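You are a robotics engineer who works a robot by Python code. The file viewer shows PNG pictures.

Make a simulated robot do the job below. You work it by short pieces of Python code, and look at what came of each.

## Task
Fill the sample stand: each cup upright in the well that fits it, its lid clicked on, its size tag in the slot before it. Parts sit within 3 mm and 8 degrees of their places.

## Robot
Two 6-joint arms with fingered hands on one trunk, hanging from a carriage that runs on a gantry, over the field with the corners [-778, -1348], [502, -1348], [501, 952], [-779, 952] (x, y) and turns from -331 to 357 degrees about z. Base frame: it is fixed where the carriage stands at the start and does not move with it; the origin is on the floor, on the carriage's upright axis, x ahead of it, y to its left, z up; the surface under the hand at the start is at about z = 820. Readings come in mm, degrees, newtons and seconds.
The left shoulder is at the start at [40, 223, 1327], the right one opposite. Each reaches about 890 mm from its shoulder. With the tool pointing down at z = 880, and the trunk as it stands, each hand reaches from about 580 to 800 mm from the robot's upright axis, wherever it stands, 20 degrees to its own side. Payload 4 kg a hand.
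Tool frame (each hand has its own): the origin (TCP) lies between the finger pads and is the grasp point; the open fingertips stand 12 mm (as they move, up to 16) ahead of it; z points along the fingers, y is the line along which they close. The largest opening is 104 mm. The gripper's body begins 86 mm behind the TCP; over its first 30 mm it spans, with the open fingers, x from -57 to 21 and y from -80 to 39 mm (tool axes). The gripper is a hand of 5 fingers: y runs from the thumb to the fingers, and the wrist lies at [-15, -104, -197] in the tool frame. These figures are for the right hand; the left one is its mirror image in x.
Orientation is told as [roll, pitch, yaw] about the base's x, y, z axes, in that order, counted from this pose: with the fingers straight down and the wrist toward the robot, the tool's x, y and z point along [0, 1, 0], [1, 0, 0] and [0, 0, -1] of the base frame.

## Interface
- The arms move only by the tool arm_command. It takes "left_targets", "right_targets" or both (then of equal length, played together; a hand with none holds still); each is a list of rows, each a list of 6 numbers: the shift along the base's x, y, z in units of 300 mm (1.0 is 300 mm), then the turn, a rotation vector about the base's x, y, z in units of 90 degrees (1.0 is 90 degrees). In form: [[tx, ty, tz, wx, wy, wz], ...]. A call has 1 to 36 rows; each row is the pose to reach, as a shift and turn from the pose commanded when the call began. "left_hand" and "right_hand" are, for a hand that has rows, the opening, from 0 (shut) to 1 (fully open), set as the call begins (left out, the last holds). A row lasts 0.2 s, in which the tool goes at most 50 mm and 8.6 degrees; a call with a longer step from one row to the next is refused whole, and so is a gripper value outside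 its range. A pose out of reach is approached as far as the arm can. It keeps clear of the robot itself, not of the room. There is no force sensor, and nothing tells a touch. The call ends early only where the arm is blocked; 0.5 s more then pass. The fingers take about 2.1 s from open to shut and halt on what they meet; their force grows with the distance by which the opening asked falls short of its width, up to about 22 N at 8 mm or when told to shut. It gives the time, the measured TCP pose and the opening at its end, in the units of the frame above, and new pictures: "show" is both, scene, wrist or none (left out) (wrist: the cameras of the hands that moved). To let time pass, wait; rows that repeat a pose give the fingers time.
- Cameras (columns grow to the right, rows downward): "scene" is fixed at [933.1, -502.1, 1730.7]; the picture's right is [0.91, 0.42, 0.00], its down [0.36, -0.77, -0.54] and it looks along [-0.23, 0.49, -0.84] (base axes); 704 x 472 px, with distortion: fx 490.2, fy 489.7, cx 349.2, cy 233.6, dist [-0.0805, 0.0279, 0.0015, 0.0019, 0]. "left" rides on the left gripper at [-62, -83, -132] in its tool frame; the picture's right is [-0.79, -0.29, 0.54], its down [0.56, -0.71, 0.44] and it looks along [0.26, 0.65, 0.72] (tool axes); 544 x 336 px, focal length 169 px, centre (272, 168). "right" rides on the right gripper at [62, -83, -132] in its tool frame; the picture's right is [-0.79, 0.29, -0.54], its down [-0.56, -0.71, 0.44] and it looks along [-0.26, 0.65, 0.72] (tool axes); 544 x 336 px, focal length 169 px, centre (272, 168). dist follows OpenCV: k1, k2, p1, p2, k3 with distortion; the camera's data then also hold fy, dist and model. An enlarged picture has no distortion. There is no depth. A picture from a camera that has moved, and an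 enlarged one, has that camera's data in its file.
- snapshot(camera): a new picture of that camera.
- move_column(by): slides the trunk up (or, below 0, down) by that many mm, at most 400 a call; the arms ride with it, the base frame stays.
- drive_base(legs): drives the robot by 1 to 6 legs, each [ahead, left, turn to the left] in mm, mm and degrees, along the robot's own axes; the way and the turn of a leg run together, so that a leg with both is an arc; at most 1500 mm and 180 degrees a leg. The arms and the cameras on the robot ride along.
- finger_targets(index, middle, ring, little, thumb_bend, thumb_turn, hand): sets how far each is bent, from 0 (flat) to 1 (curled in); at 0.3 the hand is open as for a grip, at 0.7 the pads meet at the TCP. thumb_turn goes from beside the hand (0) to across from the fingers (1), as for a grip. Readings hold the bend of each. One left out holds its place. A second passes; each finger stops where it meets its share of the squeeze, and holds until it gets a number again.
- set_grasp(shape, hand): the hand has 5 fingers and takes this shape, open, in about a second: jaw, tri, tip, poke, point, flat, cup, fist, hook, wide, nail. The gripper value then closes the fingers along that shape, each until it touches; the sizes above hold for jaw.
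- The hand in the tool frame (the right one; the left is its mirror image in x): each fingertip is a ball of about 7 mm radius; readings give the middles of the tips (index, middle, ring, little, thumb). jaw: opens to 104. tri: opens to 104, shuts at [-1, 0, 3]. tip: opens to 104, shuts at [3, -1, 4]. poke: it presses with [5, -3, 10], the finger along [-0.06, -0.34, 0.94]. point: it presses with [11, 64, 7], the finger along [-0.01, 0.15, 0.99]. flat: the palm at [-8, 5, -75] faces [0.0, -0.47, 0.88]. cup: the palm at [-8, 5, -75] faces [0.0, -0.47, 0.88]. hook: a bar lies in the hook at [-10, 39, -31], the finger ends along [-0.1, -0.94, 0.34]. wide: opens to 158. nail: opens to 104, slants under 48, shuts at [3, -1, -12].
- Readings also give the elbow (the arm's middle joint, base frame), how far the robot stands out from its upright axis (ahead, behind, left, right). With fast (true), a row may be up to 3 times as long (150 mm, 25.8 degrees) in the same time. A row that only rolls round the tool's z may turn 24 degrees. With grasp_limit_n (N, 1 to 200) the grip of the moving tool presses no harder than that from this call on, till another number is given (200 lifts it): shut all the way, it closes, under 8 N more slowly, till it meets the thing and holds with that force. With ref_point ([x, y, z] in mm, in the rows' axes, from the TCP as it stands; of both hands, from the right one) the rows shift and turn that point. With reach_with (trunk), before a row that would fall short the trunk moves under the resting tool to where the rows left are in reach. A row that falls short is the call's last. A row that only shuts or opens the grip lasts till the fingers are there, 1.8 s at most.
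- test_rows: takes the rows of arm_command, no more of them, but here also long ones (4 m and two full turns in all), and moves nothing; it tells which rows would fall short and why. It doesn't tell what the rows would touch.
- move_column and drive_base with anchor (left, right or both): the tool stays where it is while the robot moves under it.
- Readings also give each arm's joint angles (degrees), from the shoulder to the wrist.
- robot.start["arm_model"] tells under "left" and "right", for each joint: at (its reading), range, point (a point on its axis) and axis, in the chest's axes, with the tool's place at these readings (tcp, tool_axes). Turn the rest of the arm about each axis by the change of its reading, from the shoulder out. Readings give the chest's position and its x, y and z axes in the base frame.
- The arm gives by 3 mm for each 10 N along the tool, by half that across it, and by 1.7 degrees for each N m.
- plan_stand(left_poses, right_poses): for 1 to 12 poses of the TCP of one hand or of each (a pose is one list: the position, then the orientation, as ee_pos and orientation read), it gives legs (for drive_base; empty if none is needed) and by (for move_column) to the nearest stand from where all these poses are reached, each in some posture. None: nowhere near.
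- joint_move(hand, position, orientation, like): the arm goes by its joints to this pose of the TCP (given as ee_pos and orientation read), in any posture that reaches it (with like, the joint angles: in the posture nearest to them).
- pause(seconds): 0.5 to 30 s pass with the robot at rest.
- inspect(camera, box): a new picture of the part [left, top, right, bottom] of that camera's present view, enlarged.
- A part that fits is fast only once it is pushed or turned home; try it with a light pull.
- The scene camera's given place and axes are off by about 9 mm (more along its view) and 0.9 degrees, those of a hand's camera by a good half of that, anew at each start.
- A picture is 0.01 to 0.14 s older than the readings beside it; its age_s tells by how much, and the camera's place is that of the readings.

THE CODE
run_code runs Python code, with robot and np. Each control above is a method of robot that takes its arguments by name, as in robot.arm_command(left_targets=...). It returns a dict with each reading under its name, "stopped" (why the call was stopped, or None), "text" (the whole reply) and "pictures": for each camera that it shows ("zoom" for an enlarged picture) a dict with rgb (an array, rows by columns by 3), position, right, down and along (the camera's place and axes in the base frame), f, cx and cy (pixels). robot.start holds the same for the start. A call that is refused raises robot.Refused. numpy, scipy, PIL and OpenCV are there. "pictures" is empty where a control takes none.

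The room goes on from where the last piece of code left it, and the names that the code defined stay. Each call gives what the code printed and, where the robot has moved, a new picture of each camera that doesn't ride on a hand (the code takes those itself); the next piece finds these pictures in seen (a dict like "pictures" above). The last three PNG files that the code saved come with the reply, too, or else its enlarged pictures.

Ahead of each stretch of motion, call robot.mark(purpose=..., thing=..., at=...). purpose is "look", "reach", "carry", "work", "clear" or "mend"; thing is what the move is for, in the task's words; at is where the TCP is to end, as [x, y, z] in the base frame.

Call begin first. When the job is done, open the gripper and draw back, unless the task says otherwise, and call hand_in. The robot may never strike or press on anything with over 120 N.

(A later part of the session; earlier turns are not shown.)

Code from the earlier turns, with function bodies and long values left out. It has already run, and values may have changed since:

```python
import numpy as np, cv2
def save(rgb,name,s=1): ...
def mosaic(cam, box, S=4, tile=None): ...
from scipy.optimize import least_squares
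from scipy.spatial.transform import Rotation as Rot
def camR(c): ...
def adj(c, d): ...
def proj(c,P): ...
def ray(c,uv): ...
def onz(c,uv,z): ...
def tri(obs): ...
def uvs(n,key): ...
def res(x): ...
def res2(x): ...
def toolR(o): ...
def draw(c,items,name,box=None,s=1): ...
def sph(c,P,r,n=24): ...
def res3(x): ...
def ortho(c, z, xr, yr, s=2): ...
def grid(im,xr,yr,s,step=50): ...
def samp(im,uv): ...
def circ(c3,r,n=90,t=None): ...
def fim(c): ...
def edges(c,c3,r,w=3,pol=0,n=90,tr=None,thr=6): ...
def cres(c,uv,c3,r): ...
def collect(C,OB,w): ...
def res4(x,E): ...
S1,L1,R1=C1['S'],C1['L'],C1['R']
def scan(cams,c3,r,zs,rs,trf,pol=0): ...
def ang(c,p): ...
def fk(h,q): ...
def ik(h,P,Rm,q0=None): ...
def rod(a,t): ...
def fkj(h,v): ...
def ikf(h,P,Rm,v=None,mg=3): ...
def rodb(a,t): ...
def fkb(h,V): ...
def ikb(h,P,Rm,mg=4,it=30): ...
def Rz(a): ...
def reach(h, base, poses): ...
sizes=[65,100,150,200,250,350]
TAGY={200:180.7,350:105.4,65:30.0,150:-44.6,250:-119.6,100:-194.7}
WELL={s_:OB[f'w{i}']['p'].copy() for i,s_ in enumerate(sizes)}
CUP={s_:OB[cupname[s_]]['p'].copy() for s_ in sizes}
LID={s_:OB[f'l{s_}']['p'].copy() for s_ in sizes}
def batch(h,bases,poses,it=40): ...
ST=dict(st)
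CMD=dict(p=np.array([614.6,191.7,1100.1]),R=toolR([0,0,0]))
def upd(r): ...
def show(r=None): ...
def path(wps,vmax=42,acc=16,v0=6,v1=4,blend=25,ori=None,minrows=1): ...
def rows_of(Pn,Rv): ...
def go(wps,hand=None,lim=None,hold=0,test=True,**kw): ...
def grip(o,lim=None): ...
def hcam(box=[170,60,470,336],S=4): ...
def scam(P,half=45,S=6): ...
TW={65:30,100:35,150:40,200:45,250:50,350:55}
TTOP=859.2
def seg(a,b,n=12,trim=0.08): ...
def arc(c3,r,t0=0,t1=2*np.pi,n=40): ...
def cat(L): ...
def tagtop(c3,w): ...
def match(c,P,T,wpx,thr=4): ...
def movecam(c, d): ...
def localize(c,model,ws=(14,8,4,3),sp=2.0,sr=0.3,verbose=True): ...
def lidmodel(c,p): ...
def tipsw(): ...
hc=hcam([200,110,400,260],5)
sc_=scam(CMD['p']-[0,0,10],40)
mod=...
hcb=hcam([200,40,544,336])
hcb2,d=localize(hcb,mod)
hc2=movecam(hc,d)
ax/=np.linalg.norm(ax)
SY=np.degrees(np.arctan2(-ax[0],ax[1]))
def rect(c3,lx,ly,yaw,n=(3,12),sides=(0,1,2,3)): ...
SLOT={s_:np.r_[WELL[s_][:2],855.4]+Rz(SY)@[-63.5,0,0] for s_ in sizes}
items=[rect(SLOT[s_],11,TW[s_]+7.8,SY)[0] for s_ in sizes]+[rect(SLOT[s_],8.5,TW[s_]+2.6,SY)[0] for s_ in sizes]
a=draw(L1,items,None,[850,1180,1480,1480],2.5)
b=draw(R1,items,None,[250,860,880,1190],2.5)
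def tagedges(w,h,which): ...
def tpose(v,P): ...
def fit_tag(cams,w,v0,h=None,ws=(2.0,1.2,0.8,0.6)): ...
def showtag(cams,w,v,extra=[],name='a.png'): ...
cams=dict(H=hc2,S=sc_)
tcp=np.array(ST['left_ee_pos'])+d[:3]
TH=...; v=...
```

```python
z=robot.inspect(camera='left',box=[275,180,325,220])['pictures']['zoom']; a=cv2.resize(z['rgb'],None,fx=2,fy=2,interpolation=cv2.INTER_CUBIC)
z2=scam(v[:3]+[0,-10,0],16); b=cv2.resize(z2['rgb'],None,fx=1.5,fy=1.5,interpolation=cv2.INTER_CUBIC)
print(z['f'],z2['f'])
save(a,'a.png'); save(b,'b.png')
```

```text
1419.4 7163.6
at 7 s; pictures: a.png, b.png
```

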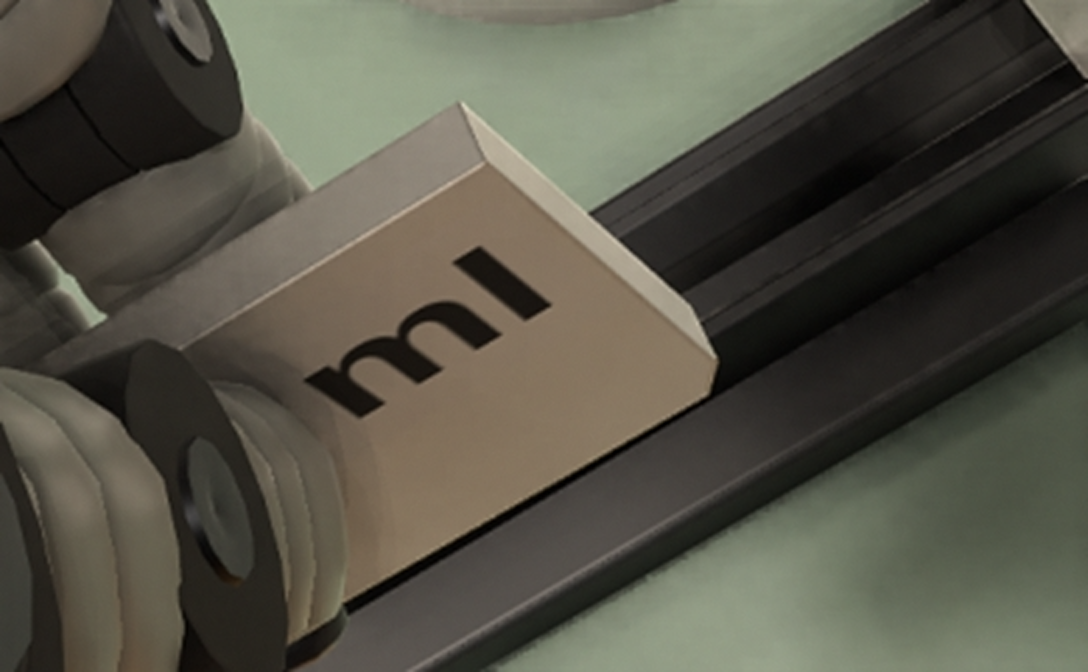

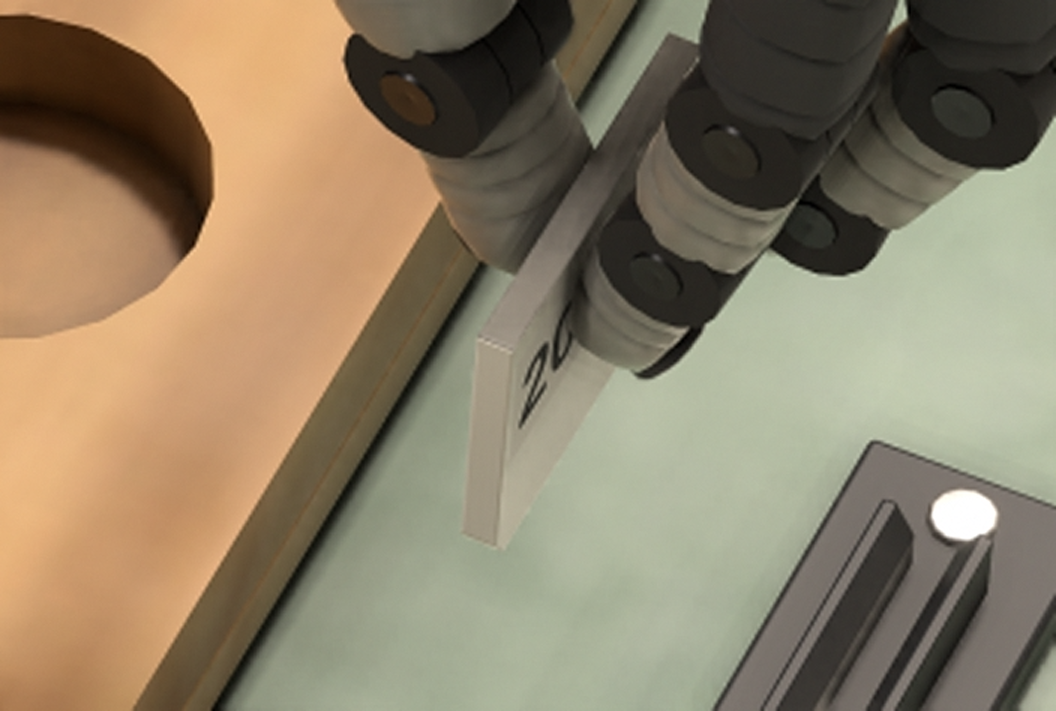

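```python
def tagedges(w,h,which):
    t=2; r=-w/2; T,B=h/2,-h/2; ch=3
    if which=='H':
        L=[seg([t,r,T],[t,-5,T],8),seg([-t,r,T],[-t,-5,T],8),seg([-t,r,T],[t,r,T],3,.25),seg([-t,r,T],[-t,r,B+ch],10),seg([t,r,T],[t,r,B+ch],10),seg([-t,r+ch,B],[-t,min(r+28,5),B],10)]
    else:
        L=[seg([-t,r,T],[-t,-r,T],14),seg([t,r,T],[t,-8,T],5),seg([-t,r,T],[t,r,T],2,.3),seg([-t,-r,T],[t,-r,T],2,.3),seg([-t,r,T],[-t,r,B+ch],10),seg([t,r,T],[t,r,B+ch],8),seg([-t,r,B+ch],[t,r,B+ch],3,.3),seg([t,r+ch,B],[t,r+20,B],6)]
    return cat(L)
TH=35.5; v=fit_tag(cams,45,v); print(v); TH=float(v[6])
rel=v[:3]-tcp; vrot=v[3:6].copy()
def drive(leg,anchor=None):
    a=dict(legs=[leg]); 
    if anchor: a['anchor']=anchor
    r=upd(robot.drive_base(**a)); CMD['p']=np.array(r['left_ee_pos'],float); CMD['R']=toolR(r['left_orientation']); show(r)
    if r['stopped']: print(r['text']); raise RuntimeError('stopped')
drive([0,-235,0])
OFF=np.array([-1.8,-0.3,-1.5])
SLOT={s_:np.r_[WELL[s_][:2],854.8]+Rz(SY)@[-62.8,0,0] for s_ in sizes}
tgt=SLOT[200]+[0,0,TH/2+5]-rel-OFF
go([tgt+[0,0,16],tgt],ori=[-0.7,-1.5,1.0],blend=40,vmax=35,acc=10)
def slotmodel(s_): return rect(SLOT[s_],11,TW[s_]+7.8,SY,n=(3,10),sides=(0,1,2,3))
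hc=hcam([200,40,500,336]); 
mod=cat([tagtop([683.9,TAGY[s_],TTOP],TW[s_]) for s_ in sizes if s_!=200]+[arc(WELL[s_][:3],WELL[s_][3]) for s_ in sizes]+[lidmodel(hc,LID[s_]) for s_ in (100,250,350,65)])
hc2,d=localize(hc,mod); tcp=np.array(ST['left_ee_pos'])+d[:3]
sc_=scam(tcp-[0,0,12],30); cams=dict(H=hc2,S=sc_)
v=fit_tag(cams,45,np.r_[tcp+rel,0,0,0],h=TH); print('tag',v,'bottom',tpose(v,np.array([0,0,-TH/2])),'slot',SLOT[200],'off',tcp-CMD['p'])
showtag(cams,45,v,[slotmodel(200)[0]]); draw(hc2,[mod[0]]+[slotmodel(s_)[0] for s_ in sizes],'b.png');
```

```text
[656.48 179.71 894.7    0.84   2.22  -0.63  34.14]
t 9.1 stopped None tcp [660.6, -51.5, 908.2] [-0.1, 0.0, 0.0] cmd [660.6 -51.5 908.2] open 0.2 q [32.3, -10.8, 0.0, 71.2, -11.7, -66.9, 3.8] base [-4.6, -229.6, 0.0] chest 1326.9
t 11.1 stopped None tcp [517.4, 31.6, 886.8] [-0.8, -1.5, 1.0] cmd [517.8  30.8 889.6] open 0.2 q [7.0, -1.1, 0.0, 106.1, -1.1, -74.5, 0.9] base [-4.6, -230.0, 0.0] chest 1325.4
localize d [-2.15  0.28  0.67 -0.15 -0.07 -0.05] n 267 of 510 med px 0.5
tag [514.37  28.5  877.95   0.4    0.82   0.93  34.14] bottom [514.12  28.62 860.88] slot [514.34  27.88 854.8 ] off [-2.56  1.11 -2.13]
at 11 s; pictures: scene, a.png, b.png
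```

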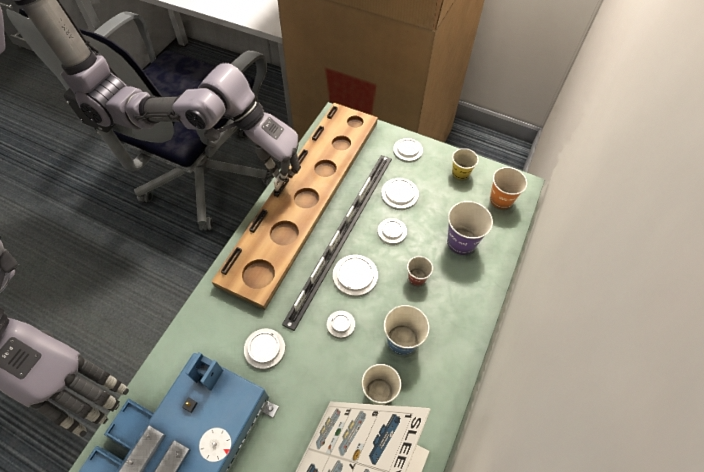

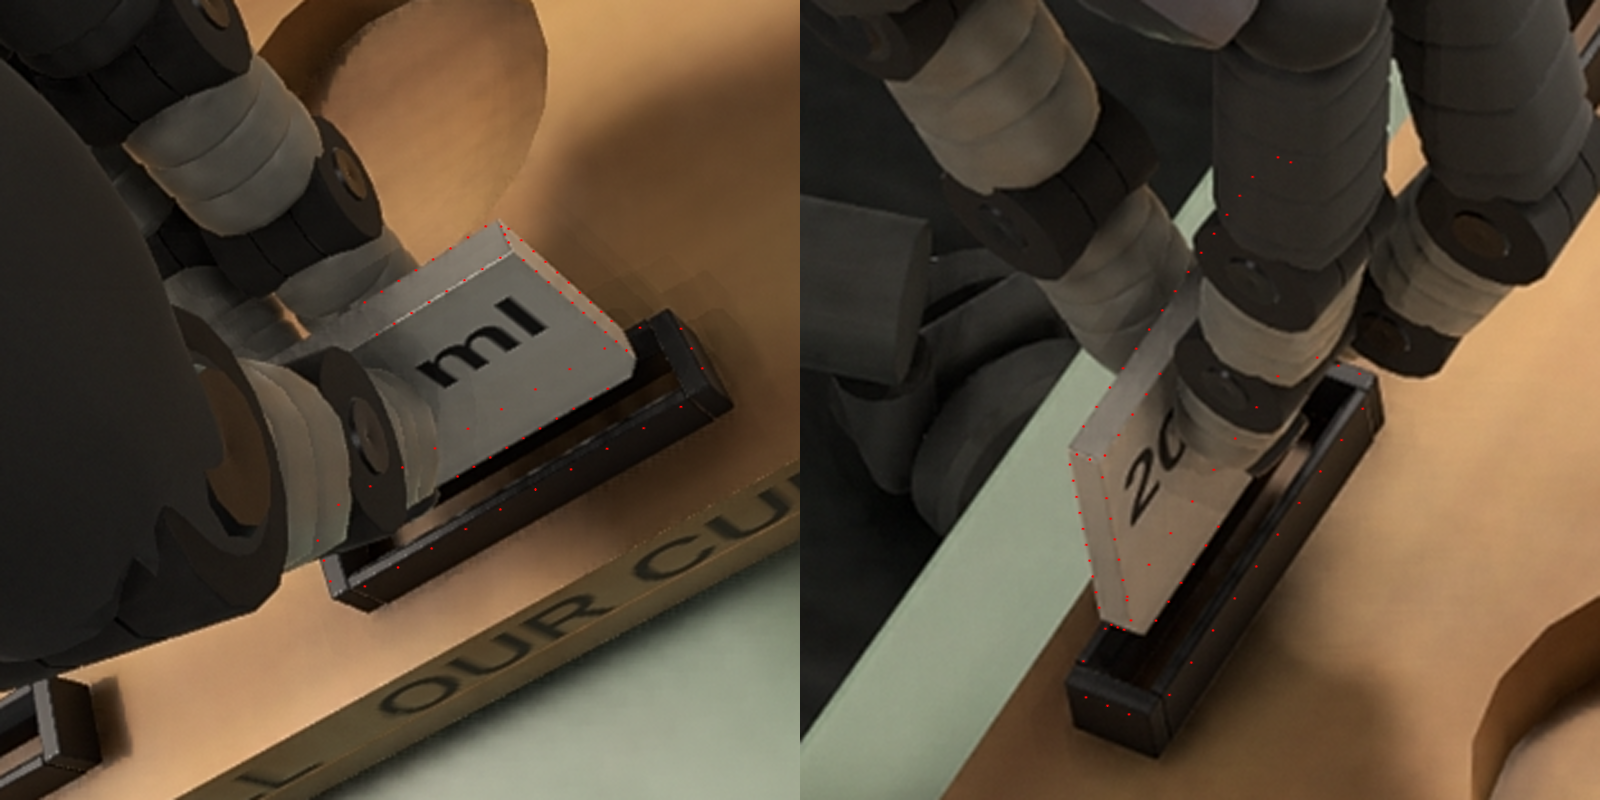

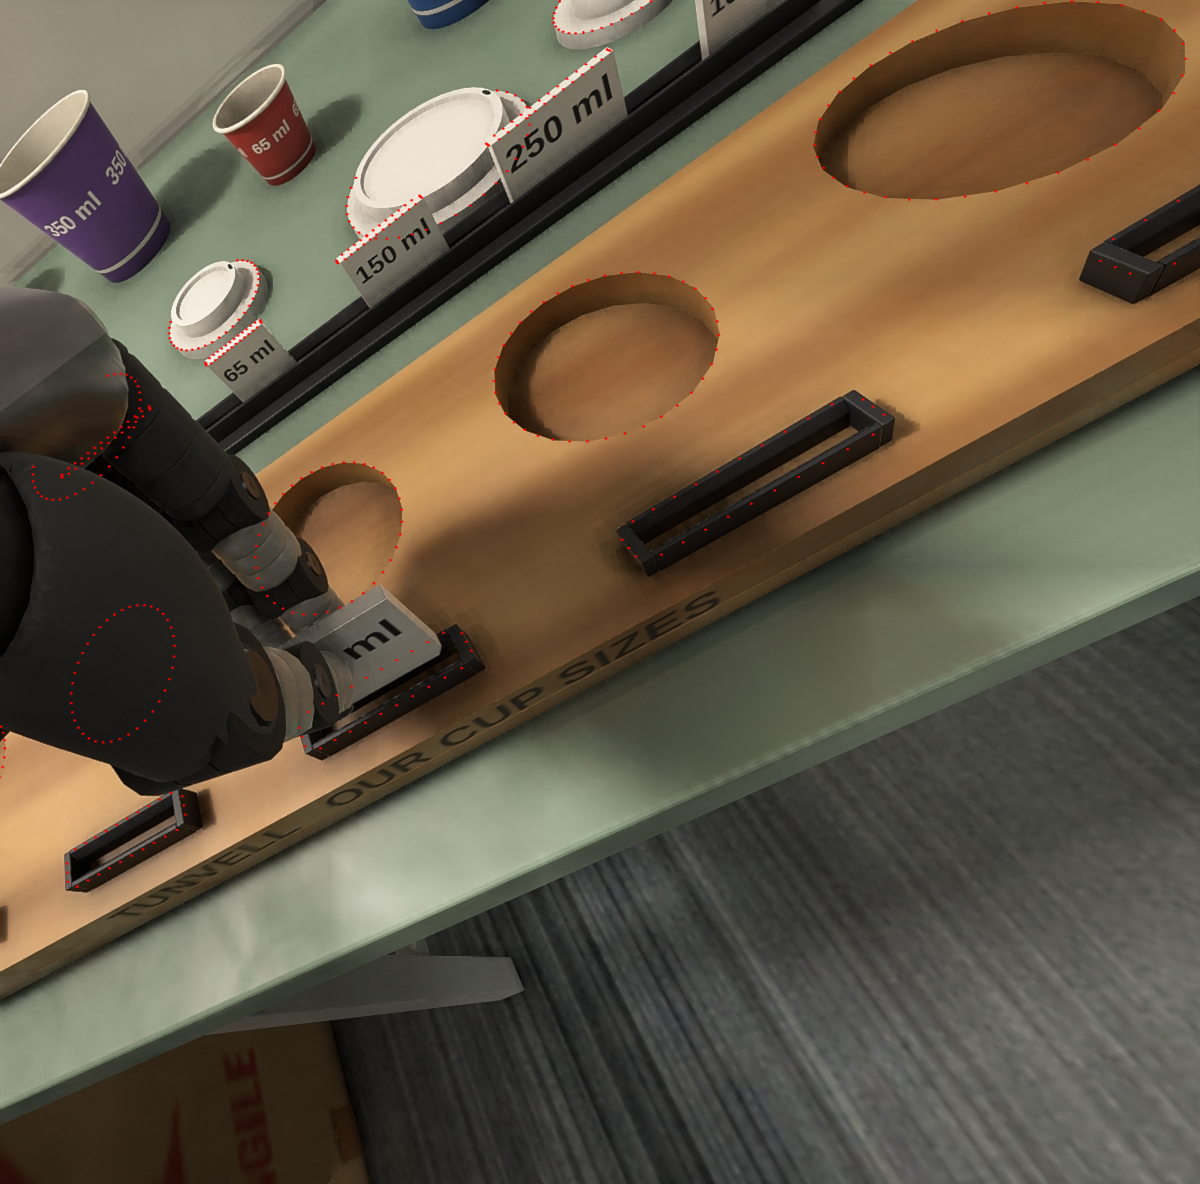

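```python
for s_ in sizes: SLOT[s_][2]=856.6
ZS=846.7
def insert_tag(s_,v,extra=0.8):
    b=tpose(v,np.array([0,0,-TH/2])); dxy=SLOT[s_][:2]-b[:2]; p=CMD['p'].copy()
    print('correction',dxy,'drop',b[2]-ZS)
    dz1=max(b[2]-SLOT[s_][2]-1.0,0.5)
    go([p+np.r_[dxy,-dz1],p+np.r_[dxy,ZS-b[2]-extra]],vmax=6,acc=5,v0=3,v1=2,blend=1.5)
def measure_tag(s_,v0,model):
    hc=hcam([200,40,500,336]); hc2,d=localize(hc,model); tcp=np.array(ST['left_ee_pos'])+d[:3]
    sc_=scam(v0[:3],30); cams=dict(H=hc2,S=sc_)
    return cams,tcp
insert_tag(200,v)
hc=hcam([200,40,500,336]); hc2,d=localize(hc,mod); tcp2=np.array(ST['left_ee_pos'])+d[:3]; print(tcp2)
grip(0.22)
hc=hcam([200,40,500,336]); hc2,d=localize(hc,mod); sc_=scam(SLOT[200]+[0,0,10],30); cams=dict(H=hc2,S=sc_)
v=fit_tag(cams,45,np.r_[SLOT[200][:2],ZS+TH/2,0,0,0.5],h=TH); print(v,'top',v[2]+TH/2)
showtag(cams,45,v,[slotmodel(200)[0]])
```

```text
correction [ 0.21 -0.73] drop 14.184269049016052
t 12.0 stopped None tcp [517.0, 28.8, 874.4] [-0.7, -1.5, 1.0] cmd [518.   30.  874.6] open 0.2 q [6.4, -1.3, 0.0, 104.2, -1.4, -72.1, 0.9] base [-4.6, -229.9, 0.0] chest 1325.4
localize d [-1.73 -0.73 -0.17 -0.03  0.08 -0.02] n 235 of 510 med px 0.5
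[515.27  28.07 874.23]
t 13.6 stopped None tcp [517.1, 29.9, 873.8] [-0.7, -1.5, 1.0] cmd [518.   30.  874.6] open 22.9 q [6.3, -1.4, 0.0, 104.2, -1.4, -72.0, 0.9] base [-4.6, -229.9, 0.0] chest 1325.4
 tips [[-7.6, 19.5, 4.0], [9.9, 18.1, 4.2], [25.9, -7.3, -56.0], [42.2, -9.1, -62.0], [0.1, -20.2, 2.7]]
localize d [-2.39 -0.78  0.1  -0.07  0.12 -0.01] n 238 of 510 med px 0.5
[514.22  27.29 864.26   0.33   1.01  -0.21  34.14] top 881.3260488215948
at 14 s; pictures: scene, a.png
```

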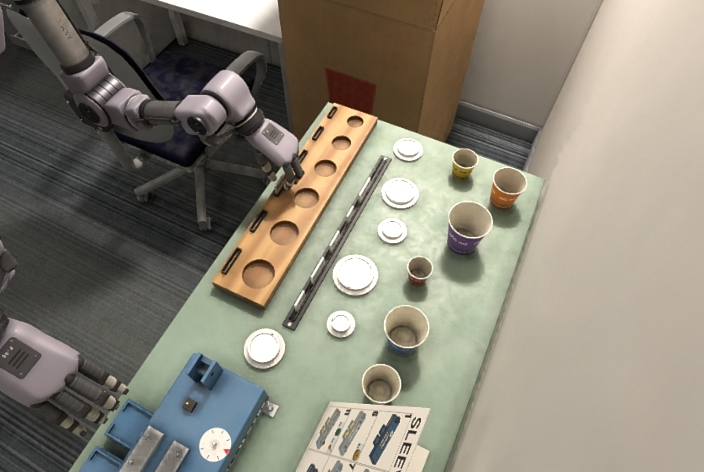

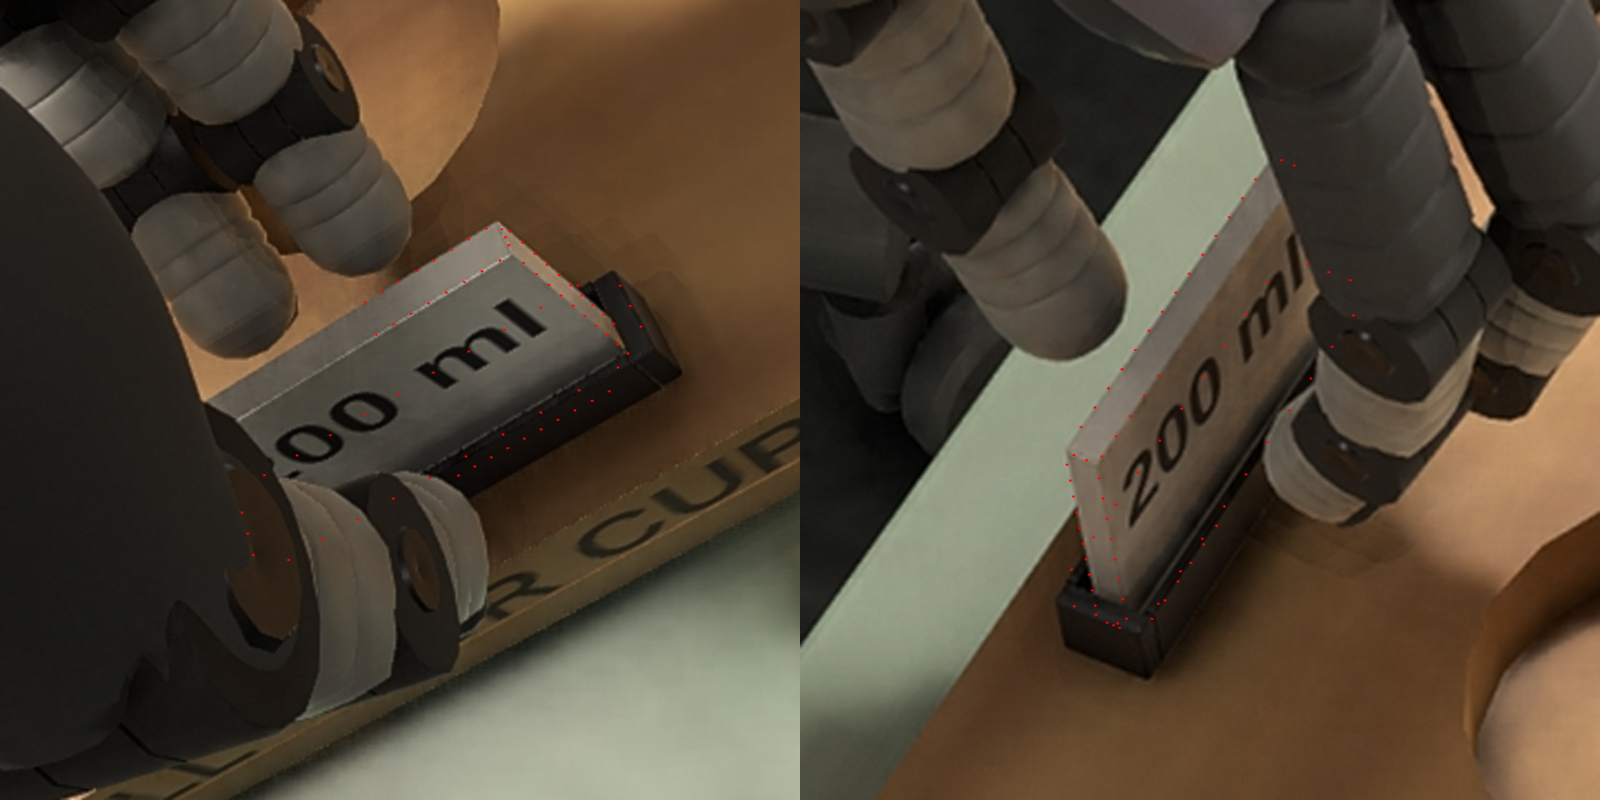

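```python
done=[200]
def worldmodel(c,held=None,lids=sizes,wells=sizes):
    L=[tagtop([683.9,TAGY[s_],TTOP],TW[s_]) for s_ in sizes if s_ not in done and s_!=held]
    L+=[arc(WELL[s_][:3],WELL[s_][3]) for s_ in wells]+[lidmodel(c,LID[s_]) for s_ in lids]+[arc(CUP[s_][:3],CUP[s_][3],n=24) for s_ in sizes]
    return cat(L)
def pick_tag(s_,lift=52):
    global OFF
    g=np.array([684.6,TAGY[s_]-0.3,853.3])-OFF; p=CMD['p'].copy()
    robot.mark(purpose='reach',thing=f'{s_} ml size tag',at=list(g))
    go([[p[0],p[1],912],[g[0],g[1],max(905,g[2]+50)],g],ori=[0,0,0],blend=[22,32],vmax=42,acc=12)
    hc=hcam([200,40,500,336]); hc2,d=localize(hc,worldmodel(hc)); tcp=np.array(ST['left_ee_pos'])+d[:3]
    OFF=tcp-CMD['p']; print('tcp',tcp,'OFF',OFF)
    err=tcp-[684.6,TAGY[s_]-0.3,853.3]
    if np.abs(err).max()>2.5: raise RuntimeError(f'off {err}')
    grip(0,lim=10)
    return np.array([tcp[0]-1.6,TAGY[s_],TTOP-TH/2])-tcp
def hover_tag(s_,rel,lifted=False):
    global OFF
    tgt=SLOT[s_]+[0,0,TH/2+4]-rel-OFF; p=CMD['p'].copy()
    zc=884+TH/2+8-rel[2]-OFF[2]
    w=[[tgt[0]+45,tgt[1],zc],[tgt[0],tgt[1],tgt[2]+18],tgt] if False else [[tgt[0],tgt[1],zc],tgt]
    if lifted: go(w,ori=[-0.4,-1.5,1.0],blend=22,vmax=40,acc=10)
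    else: go([[p[0],p[1],zc]]+w,ori=[-0.4,-1.5,1.0],blend=[40,22],vmax=40,acc=10)
    hc=hcam([200,40,500,336]); hc2,d=localize(hc,worldmodel(hc,s_)); tcp=np.array(ST['left_ee_pos'])+d[:3]; OFF=tcp-CMD['p']
    sc_=scam(tcp-[0,0,12],30); cams=dict(H=hc2,S=sc_)
    v=fit_tag(cams,TW[s_],np.r_[tcp+rel+[0.4,0,0],0,0.5,0.5],h=TH); print('tag',v,'bottom',tpose(v,np.array([0,0,-TH/2])),'slot',SLOT[s_],'off',OFF)
    showtag(cams,TW[s_],v,[slotmodel(s_)[0]]); return v
OFF=np.array([-2.2,-0.3,-1.5])
rel=pick_tag(65)
robot.mark(purpose='carry',thing='65 ml size tag',at=list(SLOT[65]+[0,0,19]))
v=hover_tag(65,rel)
```

```text
t 15.8 stopped None tcp [686.9, 29.5, 853.9] [0.3, -0.2, -0.1] cmd [686.8  30.  854.8] open 23.0 q [37.1, -0.8, 0.0, 54.8, -1.1, -54.7, 0.4] base [-4.6, -229.9, 0.0] chest 1325.4
localize d [ 1.61 -0.54  1.23 -0.16  1.03 -0.01] n 149 of 714 med px 0.94
tcp [688.51  28.96 855.13] OFF [ 1.71 -1.04  0.33]
Traceback (most recent call last):
  File "code26", line 30, in <module>
    rel=pick_tag(65)
  File "code26", line 15, in pick_tag
    if np.abs(err).max()>2.5: raise RuntimeError(f'off {err}')
                              ^^^^^^^^^^^^^^^^^^^^^^^^^^^^^^^^
RuntimeError: off [ 3.91 -0.74  1.83]
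at 16 s; pictures: scene, 256_zoom.png, 257_zoom.png, 258_zoom.png
```

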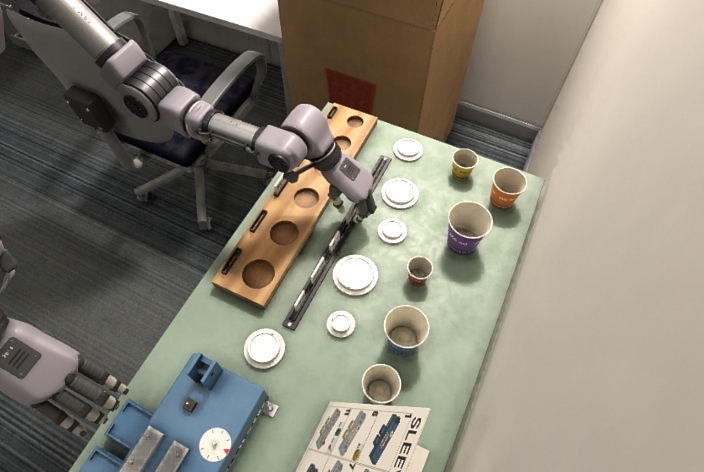

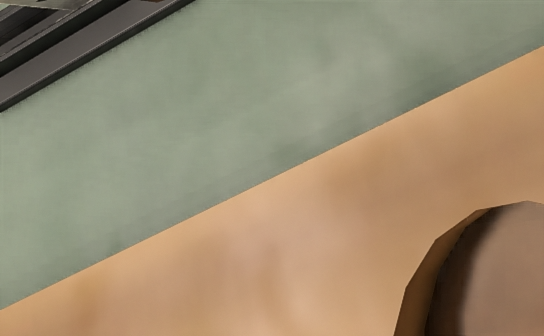

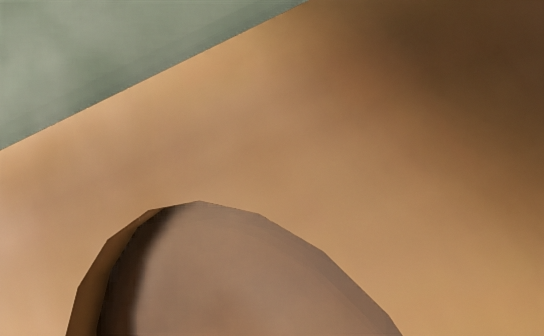

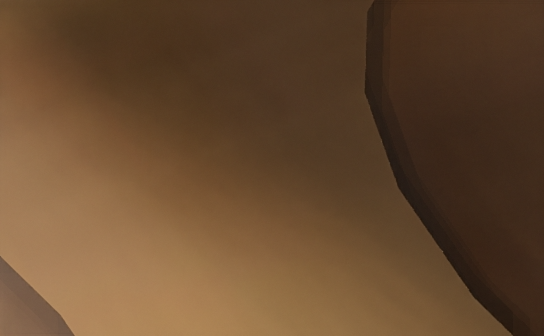

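```python
D_EXP=np.array([-2.0,-0.3,-0.7,-0.05,0.03,0])
def localize(c,model,ws=(7,5,3,3),sp=1.2,sr=0.15,verbose=True,d0=None):
    fim(c); P,T=model; d0=D_EXP if d0 is None else d0
    u=proj(c,P); Hh,Ww=c['rgb'].shape[:2]; vis=(u[:,0]>0)&(u[:,0]<Ww)&(u[:,1]>0)&(u[:,1]<Hh)&((P-c['position'])@c['along']>20); P,T=P[vis],T[vis]
    best=None
    for st_ in ([0,0,0],[1.5,0,0],[-1.5,0,0],[0,1.5,0],[0,-1.5,0],[0,0,1.5],[0,0,-1.5]):
        d=d0+np.r_[st_,0,0,0]
        for w in ws:
            q,nrm,ok=match(movecam(c,d),P,T,w)
            def f(d): 
                e=((proj(movecam(c,d),P[ok])-q[ok])*nrm[ok]).sum(1)/max(w/4,0.8); return np.r_[np.sign(e)*np.sqrt(np.log1p(e*e)),(d-d0)[:3]/sp,(d-d0)[3:]/sr]
            d=least_squares(f,d,max_nfev=8).x
        e=((proj(movecam(c,d),P[ok])-q[ok])*nrm[ok]).sum(1); sc=(1/(1+e*e)).sum()
        if best is None or sc>best[0]: best=(sc,d,ok.sum(),np.median(np.abs(e)))
    sc,d,n,me=best
    if verbose: print('localize d',d,'n',n,'of',len(P),'med px',me.round(2))
    return movecam(c,d),d
hc=hcam([200,40,500,336]); mod=worldmodel(hc); hc2,d=localize(hc,mod); tcp=np.array(ST['left_ee_pos'])+d[:3]; print(tcp,tcp-CMD['p'])
draw(hc2,[mod[0]],'a.png');
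```

```text
localize d [-3.12 -0.83 -2.57 -0.14  0.03 -0.01] n 214 of 271 med px 0.49
[683.78  28.67 851.33] [-3.02 -1.33 -3.47]
at 16 s; pictures: a.png
```

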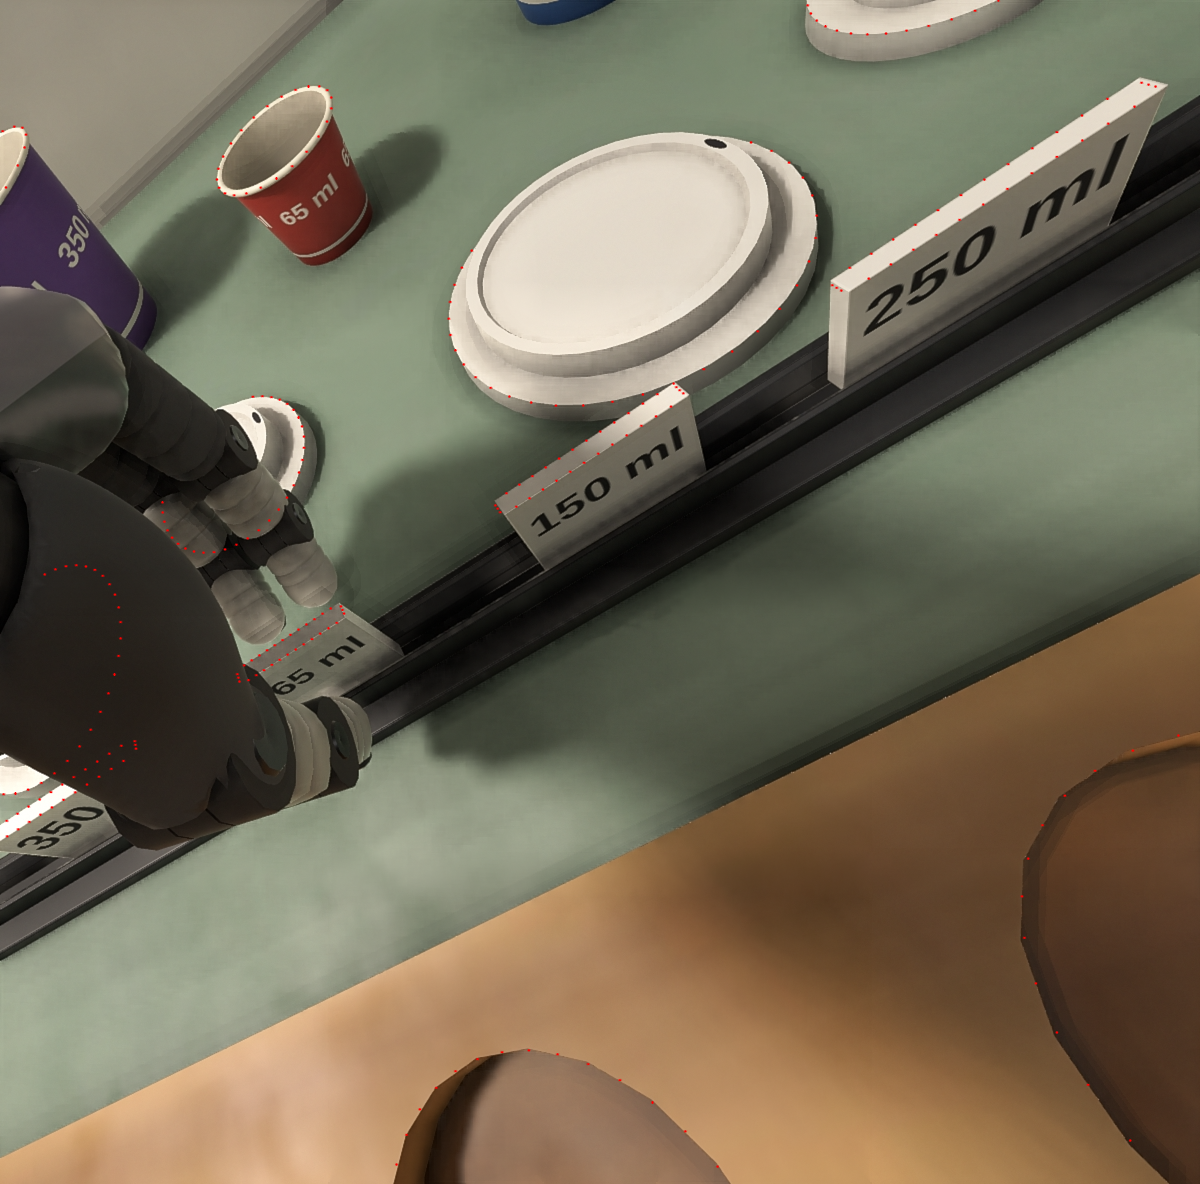

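```python
grip(0,lim=10)
rel=np.array([tcp[0]-1.6,TAGY[65],TTOP-TH/2])-tcp
OFF=np.array([-2.7,-1.0,-1.8])
robot.mark(purpose='carry',thing='65 ml size tag',at=list(SLOT[65]+[0,0,19]))
v=hover_tag(65,rel)
```

```text
t 17.7 stopped None tcp [686.4, 29.6, 853.6] [0.3, -0.2, -0.1] cmd [686.8  30.  854.8] open 0.0 q [37.0, -0.8, 0.0, 54.9, -1.2, -54.7, 0.4] base [-4.6, -229.9, 0.0] chest 1325.4
 tips [[-6.2, 7.5, 3.9], [9.6, 8.1, 3.6], [25.6, -6.9, -61.5], [42.1, -8.8, -65.7], [0.6, -5.8, 2.8]]
t 20.8 stopped None tcp [515.9, 284.9, 888.0] [-0.5, -1.7, 0.9] cmd [516.2 285.1 888.7] open 0.0 q [5.7, 41.5, 0.0, 90.0, 41.2, -57.1, 1.1] base [-4.6, -229.9, 0.0] chest 1325.4
localize d [-2.23 -0.52 -0.4  -0.03 -0.04 -0.03] n 242 of 268 med px 0.51
tag [512.83 284.12 878.66   2.15  -5.64   2.77  34.14] bottom [514.49 284.8  861.68] slot [511.92 285.4  856.6 ] off [-2.55 -0.7  -1.07]
at 21 s; pictures: scene, a.png
```

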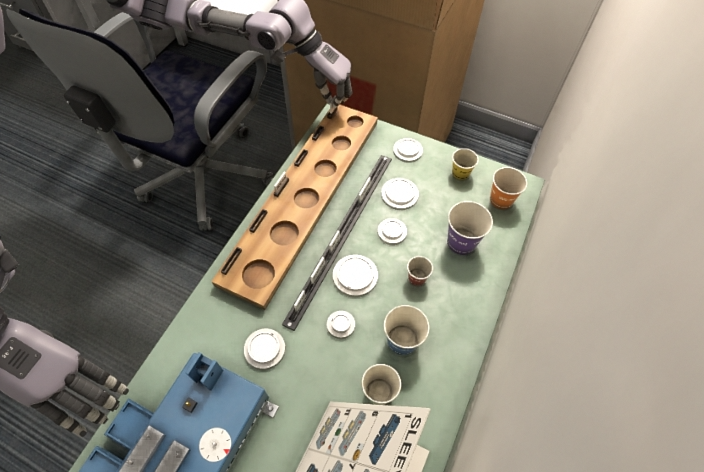

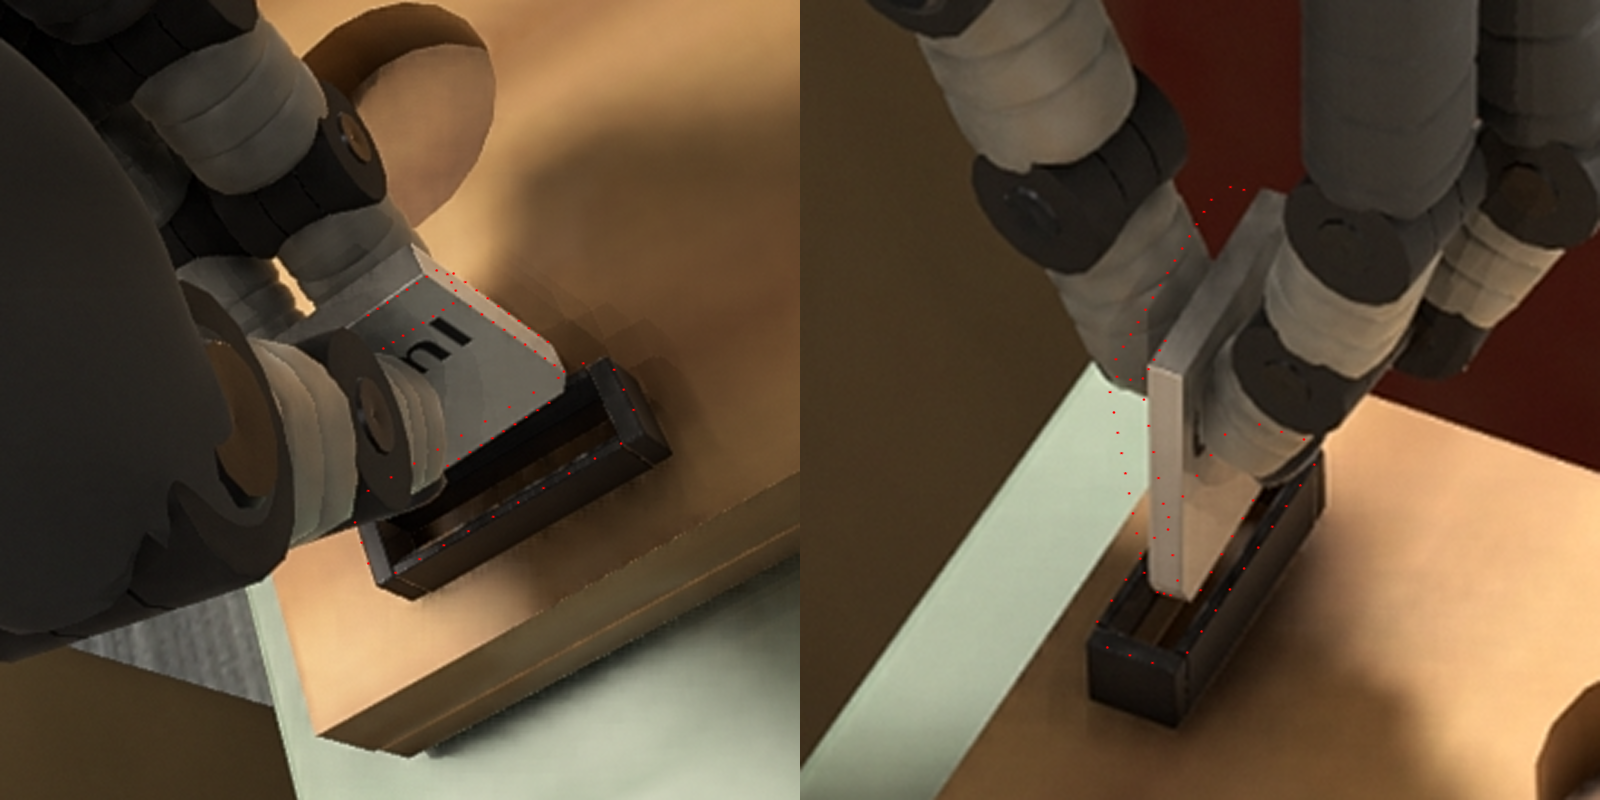

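```python
def tagscore(cams,w,v):
    sc=0
    for key,c in cams.items():
        P,T=tagedges(w,v[6],key); pxmm=c['f']/np.linalg.norm(v[:3]-c['position'])
        q,nrm,ok=match(c,tpose(v,P),tpose(np.r_[0,0,0,v[3:6]],T),max(0.8*pxmm,2.5),2.5)
        e=((proj(c,tpose(v,P))-q)*nrm).sum(1)[ok]/pxmm/0.25; sc+=(1/(1+e*e)).sum()
    return sc
def fit_tag_ms(cams,w,v0):
    out=[]
    for dx in (-1.5,0,1.5,3):
        for dy in (-1,1):
            for pt in (-2,2):
                v=fit_tag(cams,w,np.array(v0)+[dx,dy,0,0,pt,0],h=TH,ws=(1.5,1.0,0.7)); out.append((tagscore(cams,w,v),v))
    out.sort(key=lambda a:-a[0]); print('scores',[round(o[0]) for o in out[:6]]); return out[0][1]
def look_tag(s_,rel):
    global OFF
    hc=hcam([200,40,500,336]); hc2,d=localize(hc,worldmodel(hc,s_)); tcp=np.array(ST['left_ee_pos'])+d[:3]; OFF=tcp-CMD['p']
    sc_=scam(tcp-[0,0,12],30); cams=dict(H=hc2,S=sc_)
    v=fit_tag_ms(cams,TW[s_],np.r_[tcp+rel+[0.4,0,0],0,0.5,0.5]); print('tag',v,'bottom',tpose(v,np.array([0,0,-TH/2])),'slot',SLOT[s_],'off',OFF,'rel',v[:3]-tcp)
    showtag(cams,TW[s_],v,[slotmodel(s_)[0]]); return v
v=look_tag(65,rel)
```

```text
localize d [-2.23 -0.51 -0.42 -0.03 -0.05 -0.03] n 242 of 268 med px 0.51
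scores [85, 85, 85, 85, 85, 85]
tag [514.69 285.13 878.49  -1.53   1.29   2.96  34.14] bottom [514.32 284.66 861.43] slot [511.92 285.4  856.6 ] off [-2.56 -0.69 -1.08] rel [ 1.03  0.74 -9.1 ]
at 21 s; pictures: a.png
```

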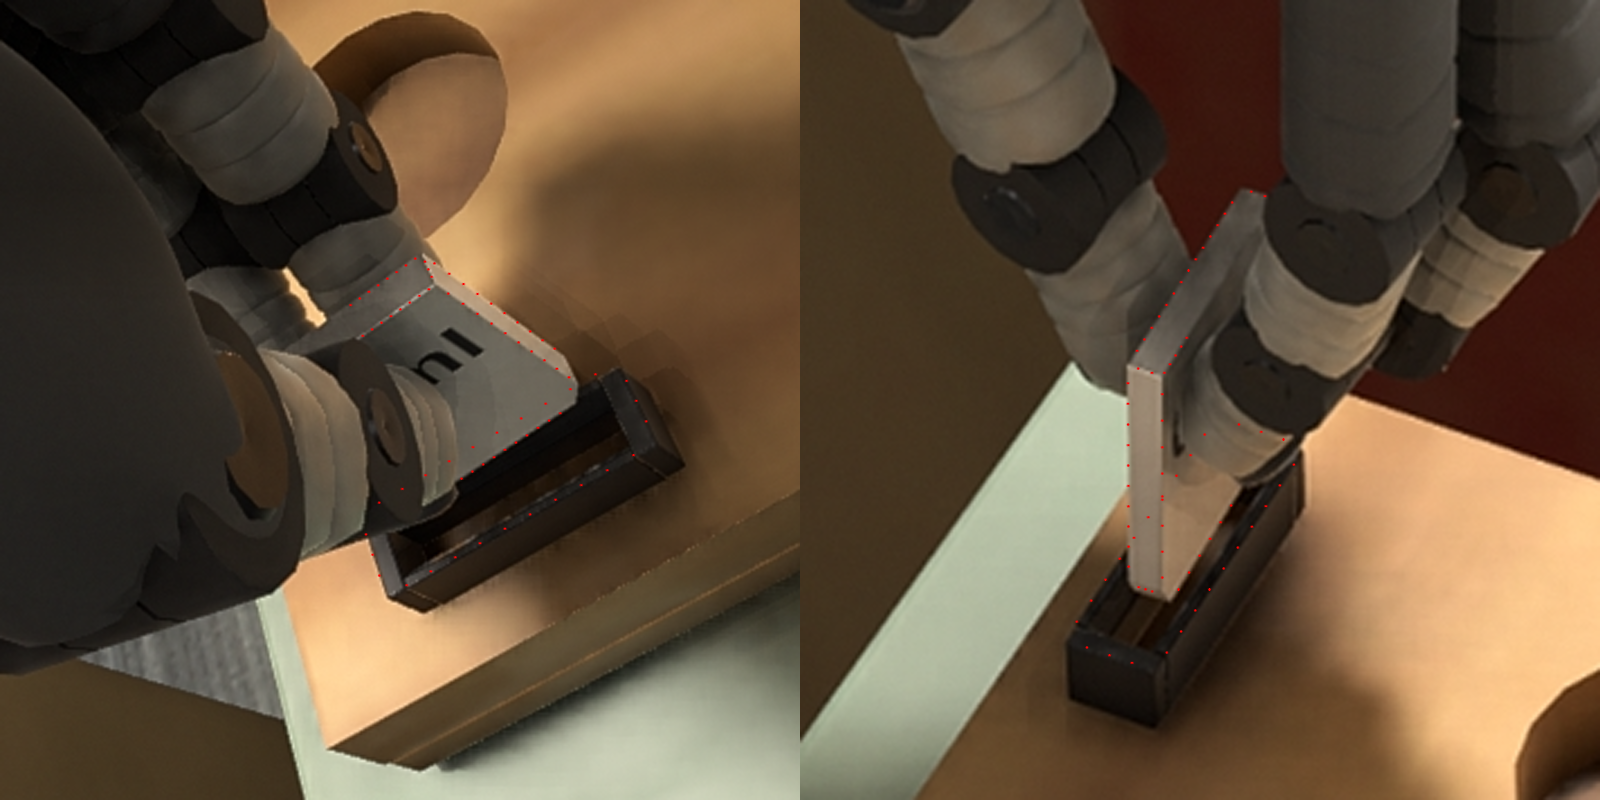

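```python
def play(Pn,Rv,hand=None,lim=None):
    rows=rows_of(Pn,Rv); t=robot.test_rows(left_targets=rows)['text']
    if not t.startswith('every'): raise RuntimeError(t)
    a=dict(left_targets=rows)
    if hand is not None: a['left_hand']=float(hand)
    if lim is not None: a['grasp_limit_n']=lim
    r=upd(robot.arm_command(**a)); CMD['p']=Pn[-1].copy(); CMD['R']=Rot.from_rotvec(Rv[-1]).as_matrix()@CMD['R']; show(r)
    if r['stopped']: print(r['text']); raise RuntimeError('stopped')
def insert_tag(s_,v,extra=0.6):
    b=tpose(v,np.array([0,0,-TH/2])); tcp=CMD['p']+OFF
    Q=Rz(SY)@Rot.from_rotvec(np.radians(v[3:6])).as_matrix().T; rv=Rot.from_matrix(Q).as_rotvec()
    arm=Q@(tcp-b); z0=b[2]; z1=min(z0-0.5,SLOT[s_][2]+1.0); zE=ZS-extra
    Pn=[];Rv=[]
    Pn.append(tcp+0.6*(np.r_[SLOT[s_][:2],z0]+arm-tcp)+[0,0,(z1-z0)*0.35]); Rv.append(rv*0.6)
    for z_ in (z1,z1+(zE-z1)*0.3,z1+(zE-z1)*0.62,z1+(zE-z1)*0.87,zE):
        Pn.append(np.r_[SLOT[s_][:2],z_]+arm); Rv.append(rv)
    play(np.array(Pn)-OFF,np.array(Rv))
def check_tag(s_):
    hc=hcam([200,40,500,336]); hc2,d=localize(hc,worldmodel(hc,s_)); sc_=scam(SLOT[s_]+[0,0,10],30); cams=dict(H=hc2,S=sc_)
    v=fit_tag(cams,TW[s_],np.r_[SLOT[s_][:2],ZS+TH/2+.3,0,0,0.5],h=TH,ws=(1.5,1,.7)); print('seated',v,'top',v[2]+TH/2,'off slot',v[:2]-SLOT[s_][:2])
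    showtag(cams,TW[s_],v,[],'b.png')
insert_tag(65,v); grip(0.22); done.append(65); check_tag(65)
```

```text
t 22.4 stopped None tcp [512.5, 284.7, 873.3] [1.2, -2.8, -1.5] cmd [513.2 285.2 873.3] open 0.0 q [4.4, 40.6, 0.0, 89.1, 41.0, -53.9, -2.5] base [-4.6, -229.9, 0.0] chest 1325.4
t 23.9 stopped None tcp [512.8, 283.9, 872.6] [1.1, -2.8, -1.5] cmd [513.2 285.2 873.3] open 22.6 q [4.4, 40.6, 0.0, 89.0, 41.0, -53.9, -2.6] base [-4.6, -229.9, 0.0] chest 1325.4
 tips [[-6.5, 17.8, 4.6], [10.2, 18.7, 4.1], [25.9, -6.9, -55.5], [41.9, -9.5, -62.6], [1.1, -19.6, 2.6]]
localize d [-3.32 -0.41 -1.18 -0.04 -0.06  0.02] n 217 of 240 med px 0.7
seated [511.69 285.43 864.09  -0.14   0.7    0.91  34.14] top 881.1620705607517 off slot [-0.23  0.02]
at 24 s; pictures: scene, b.png
```

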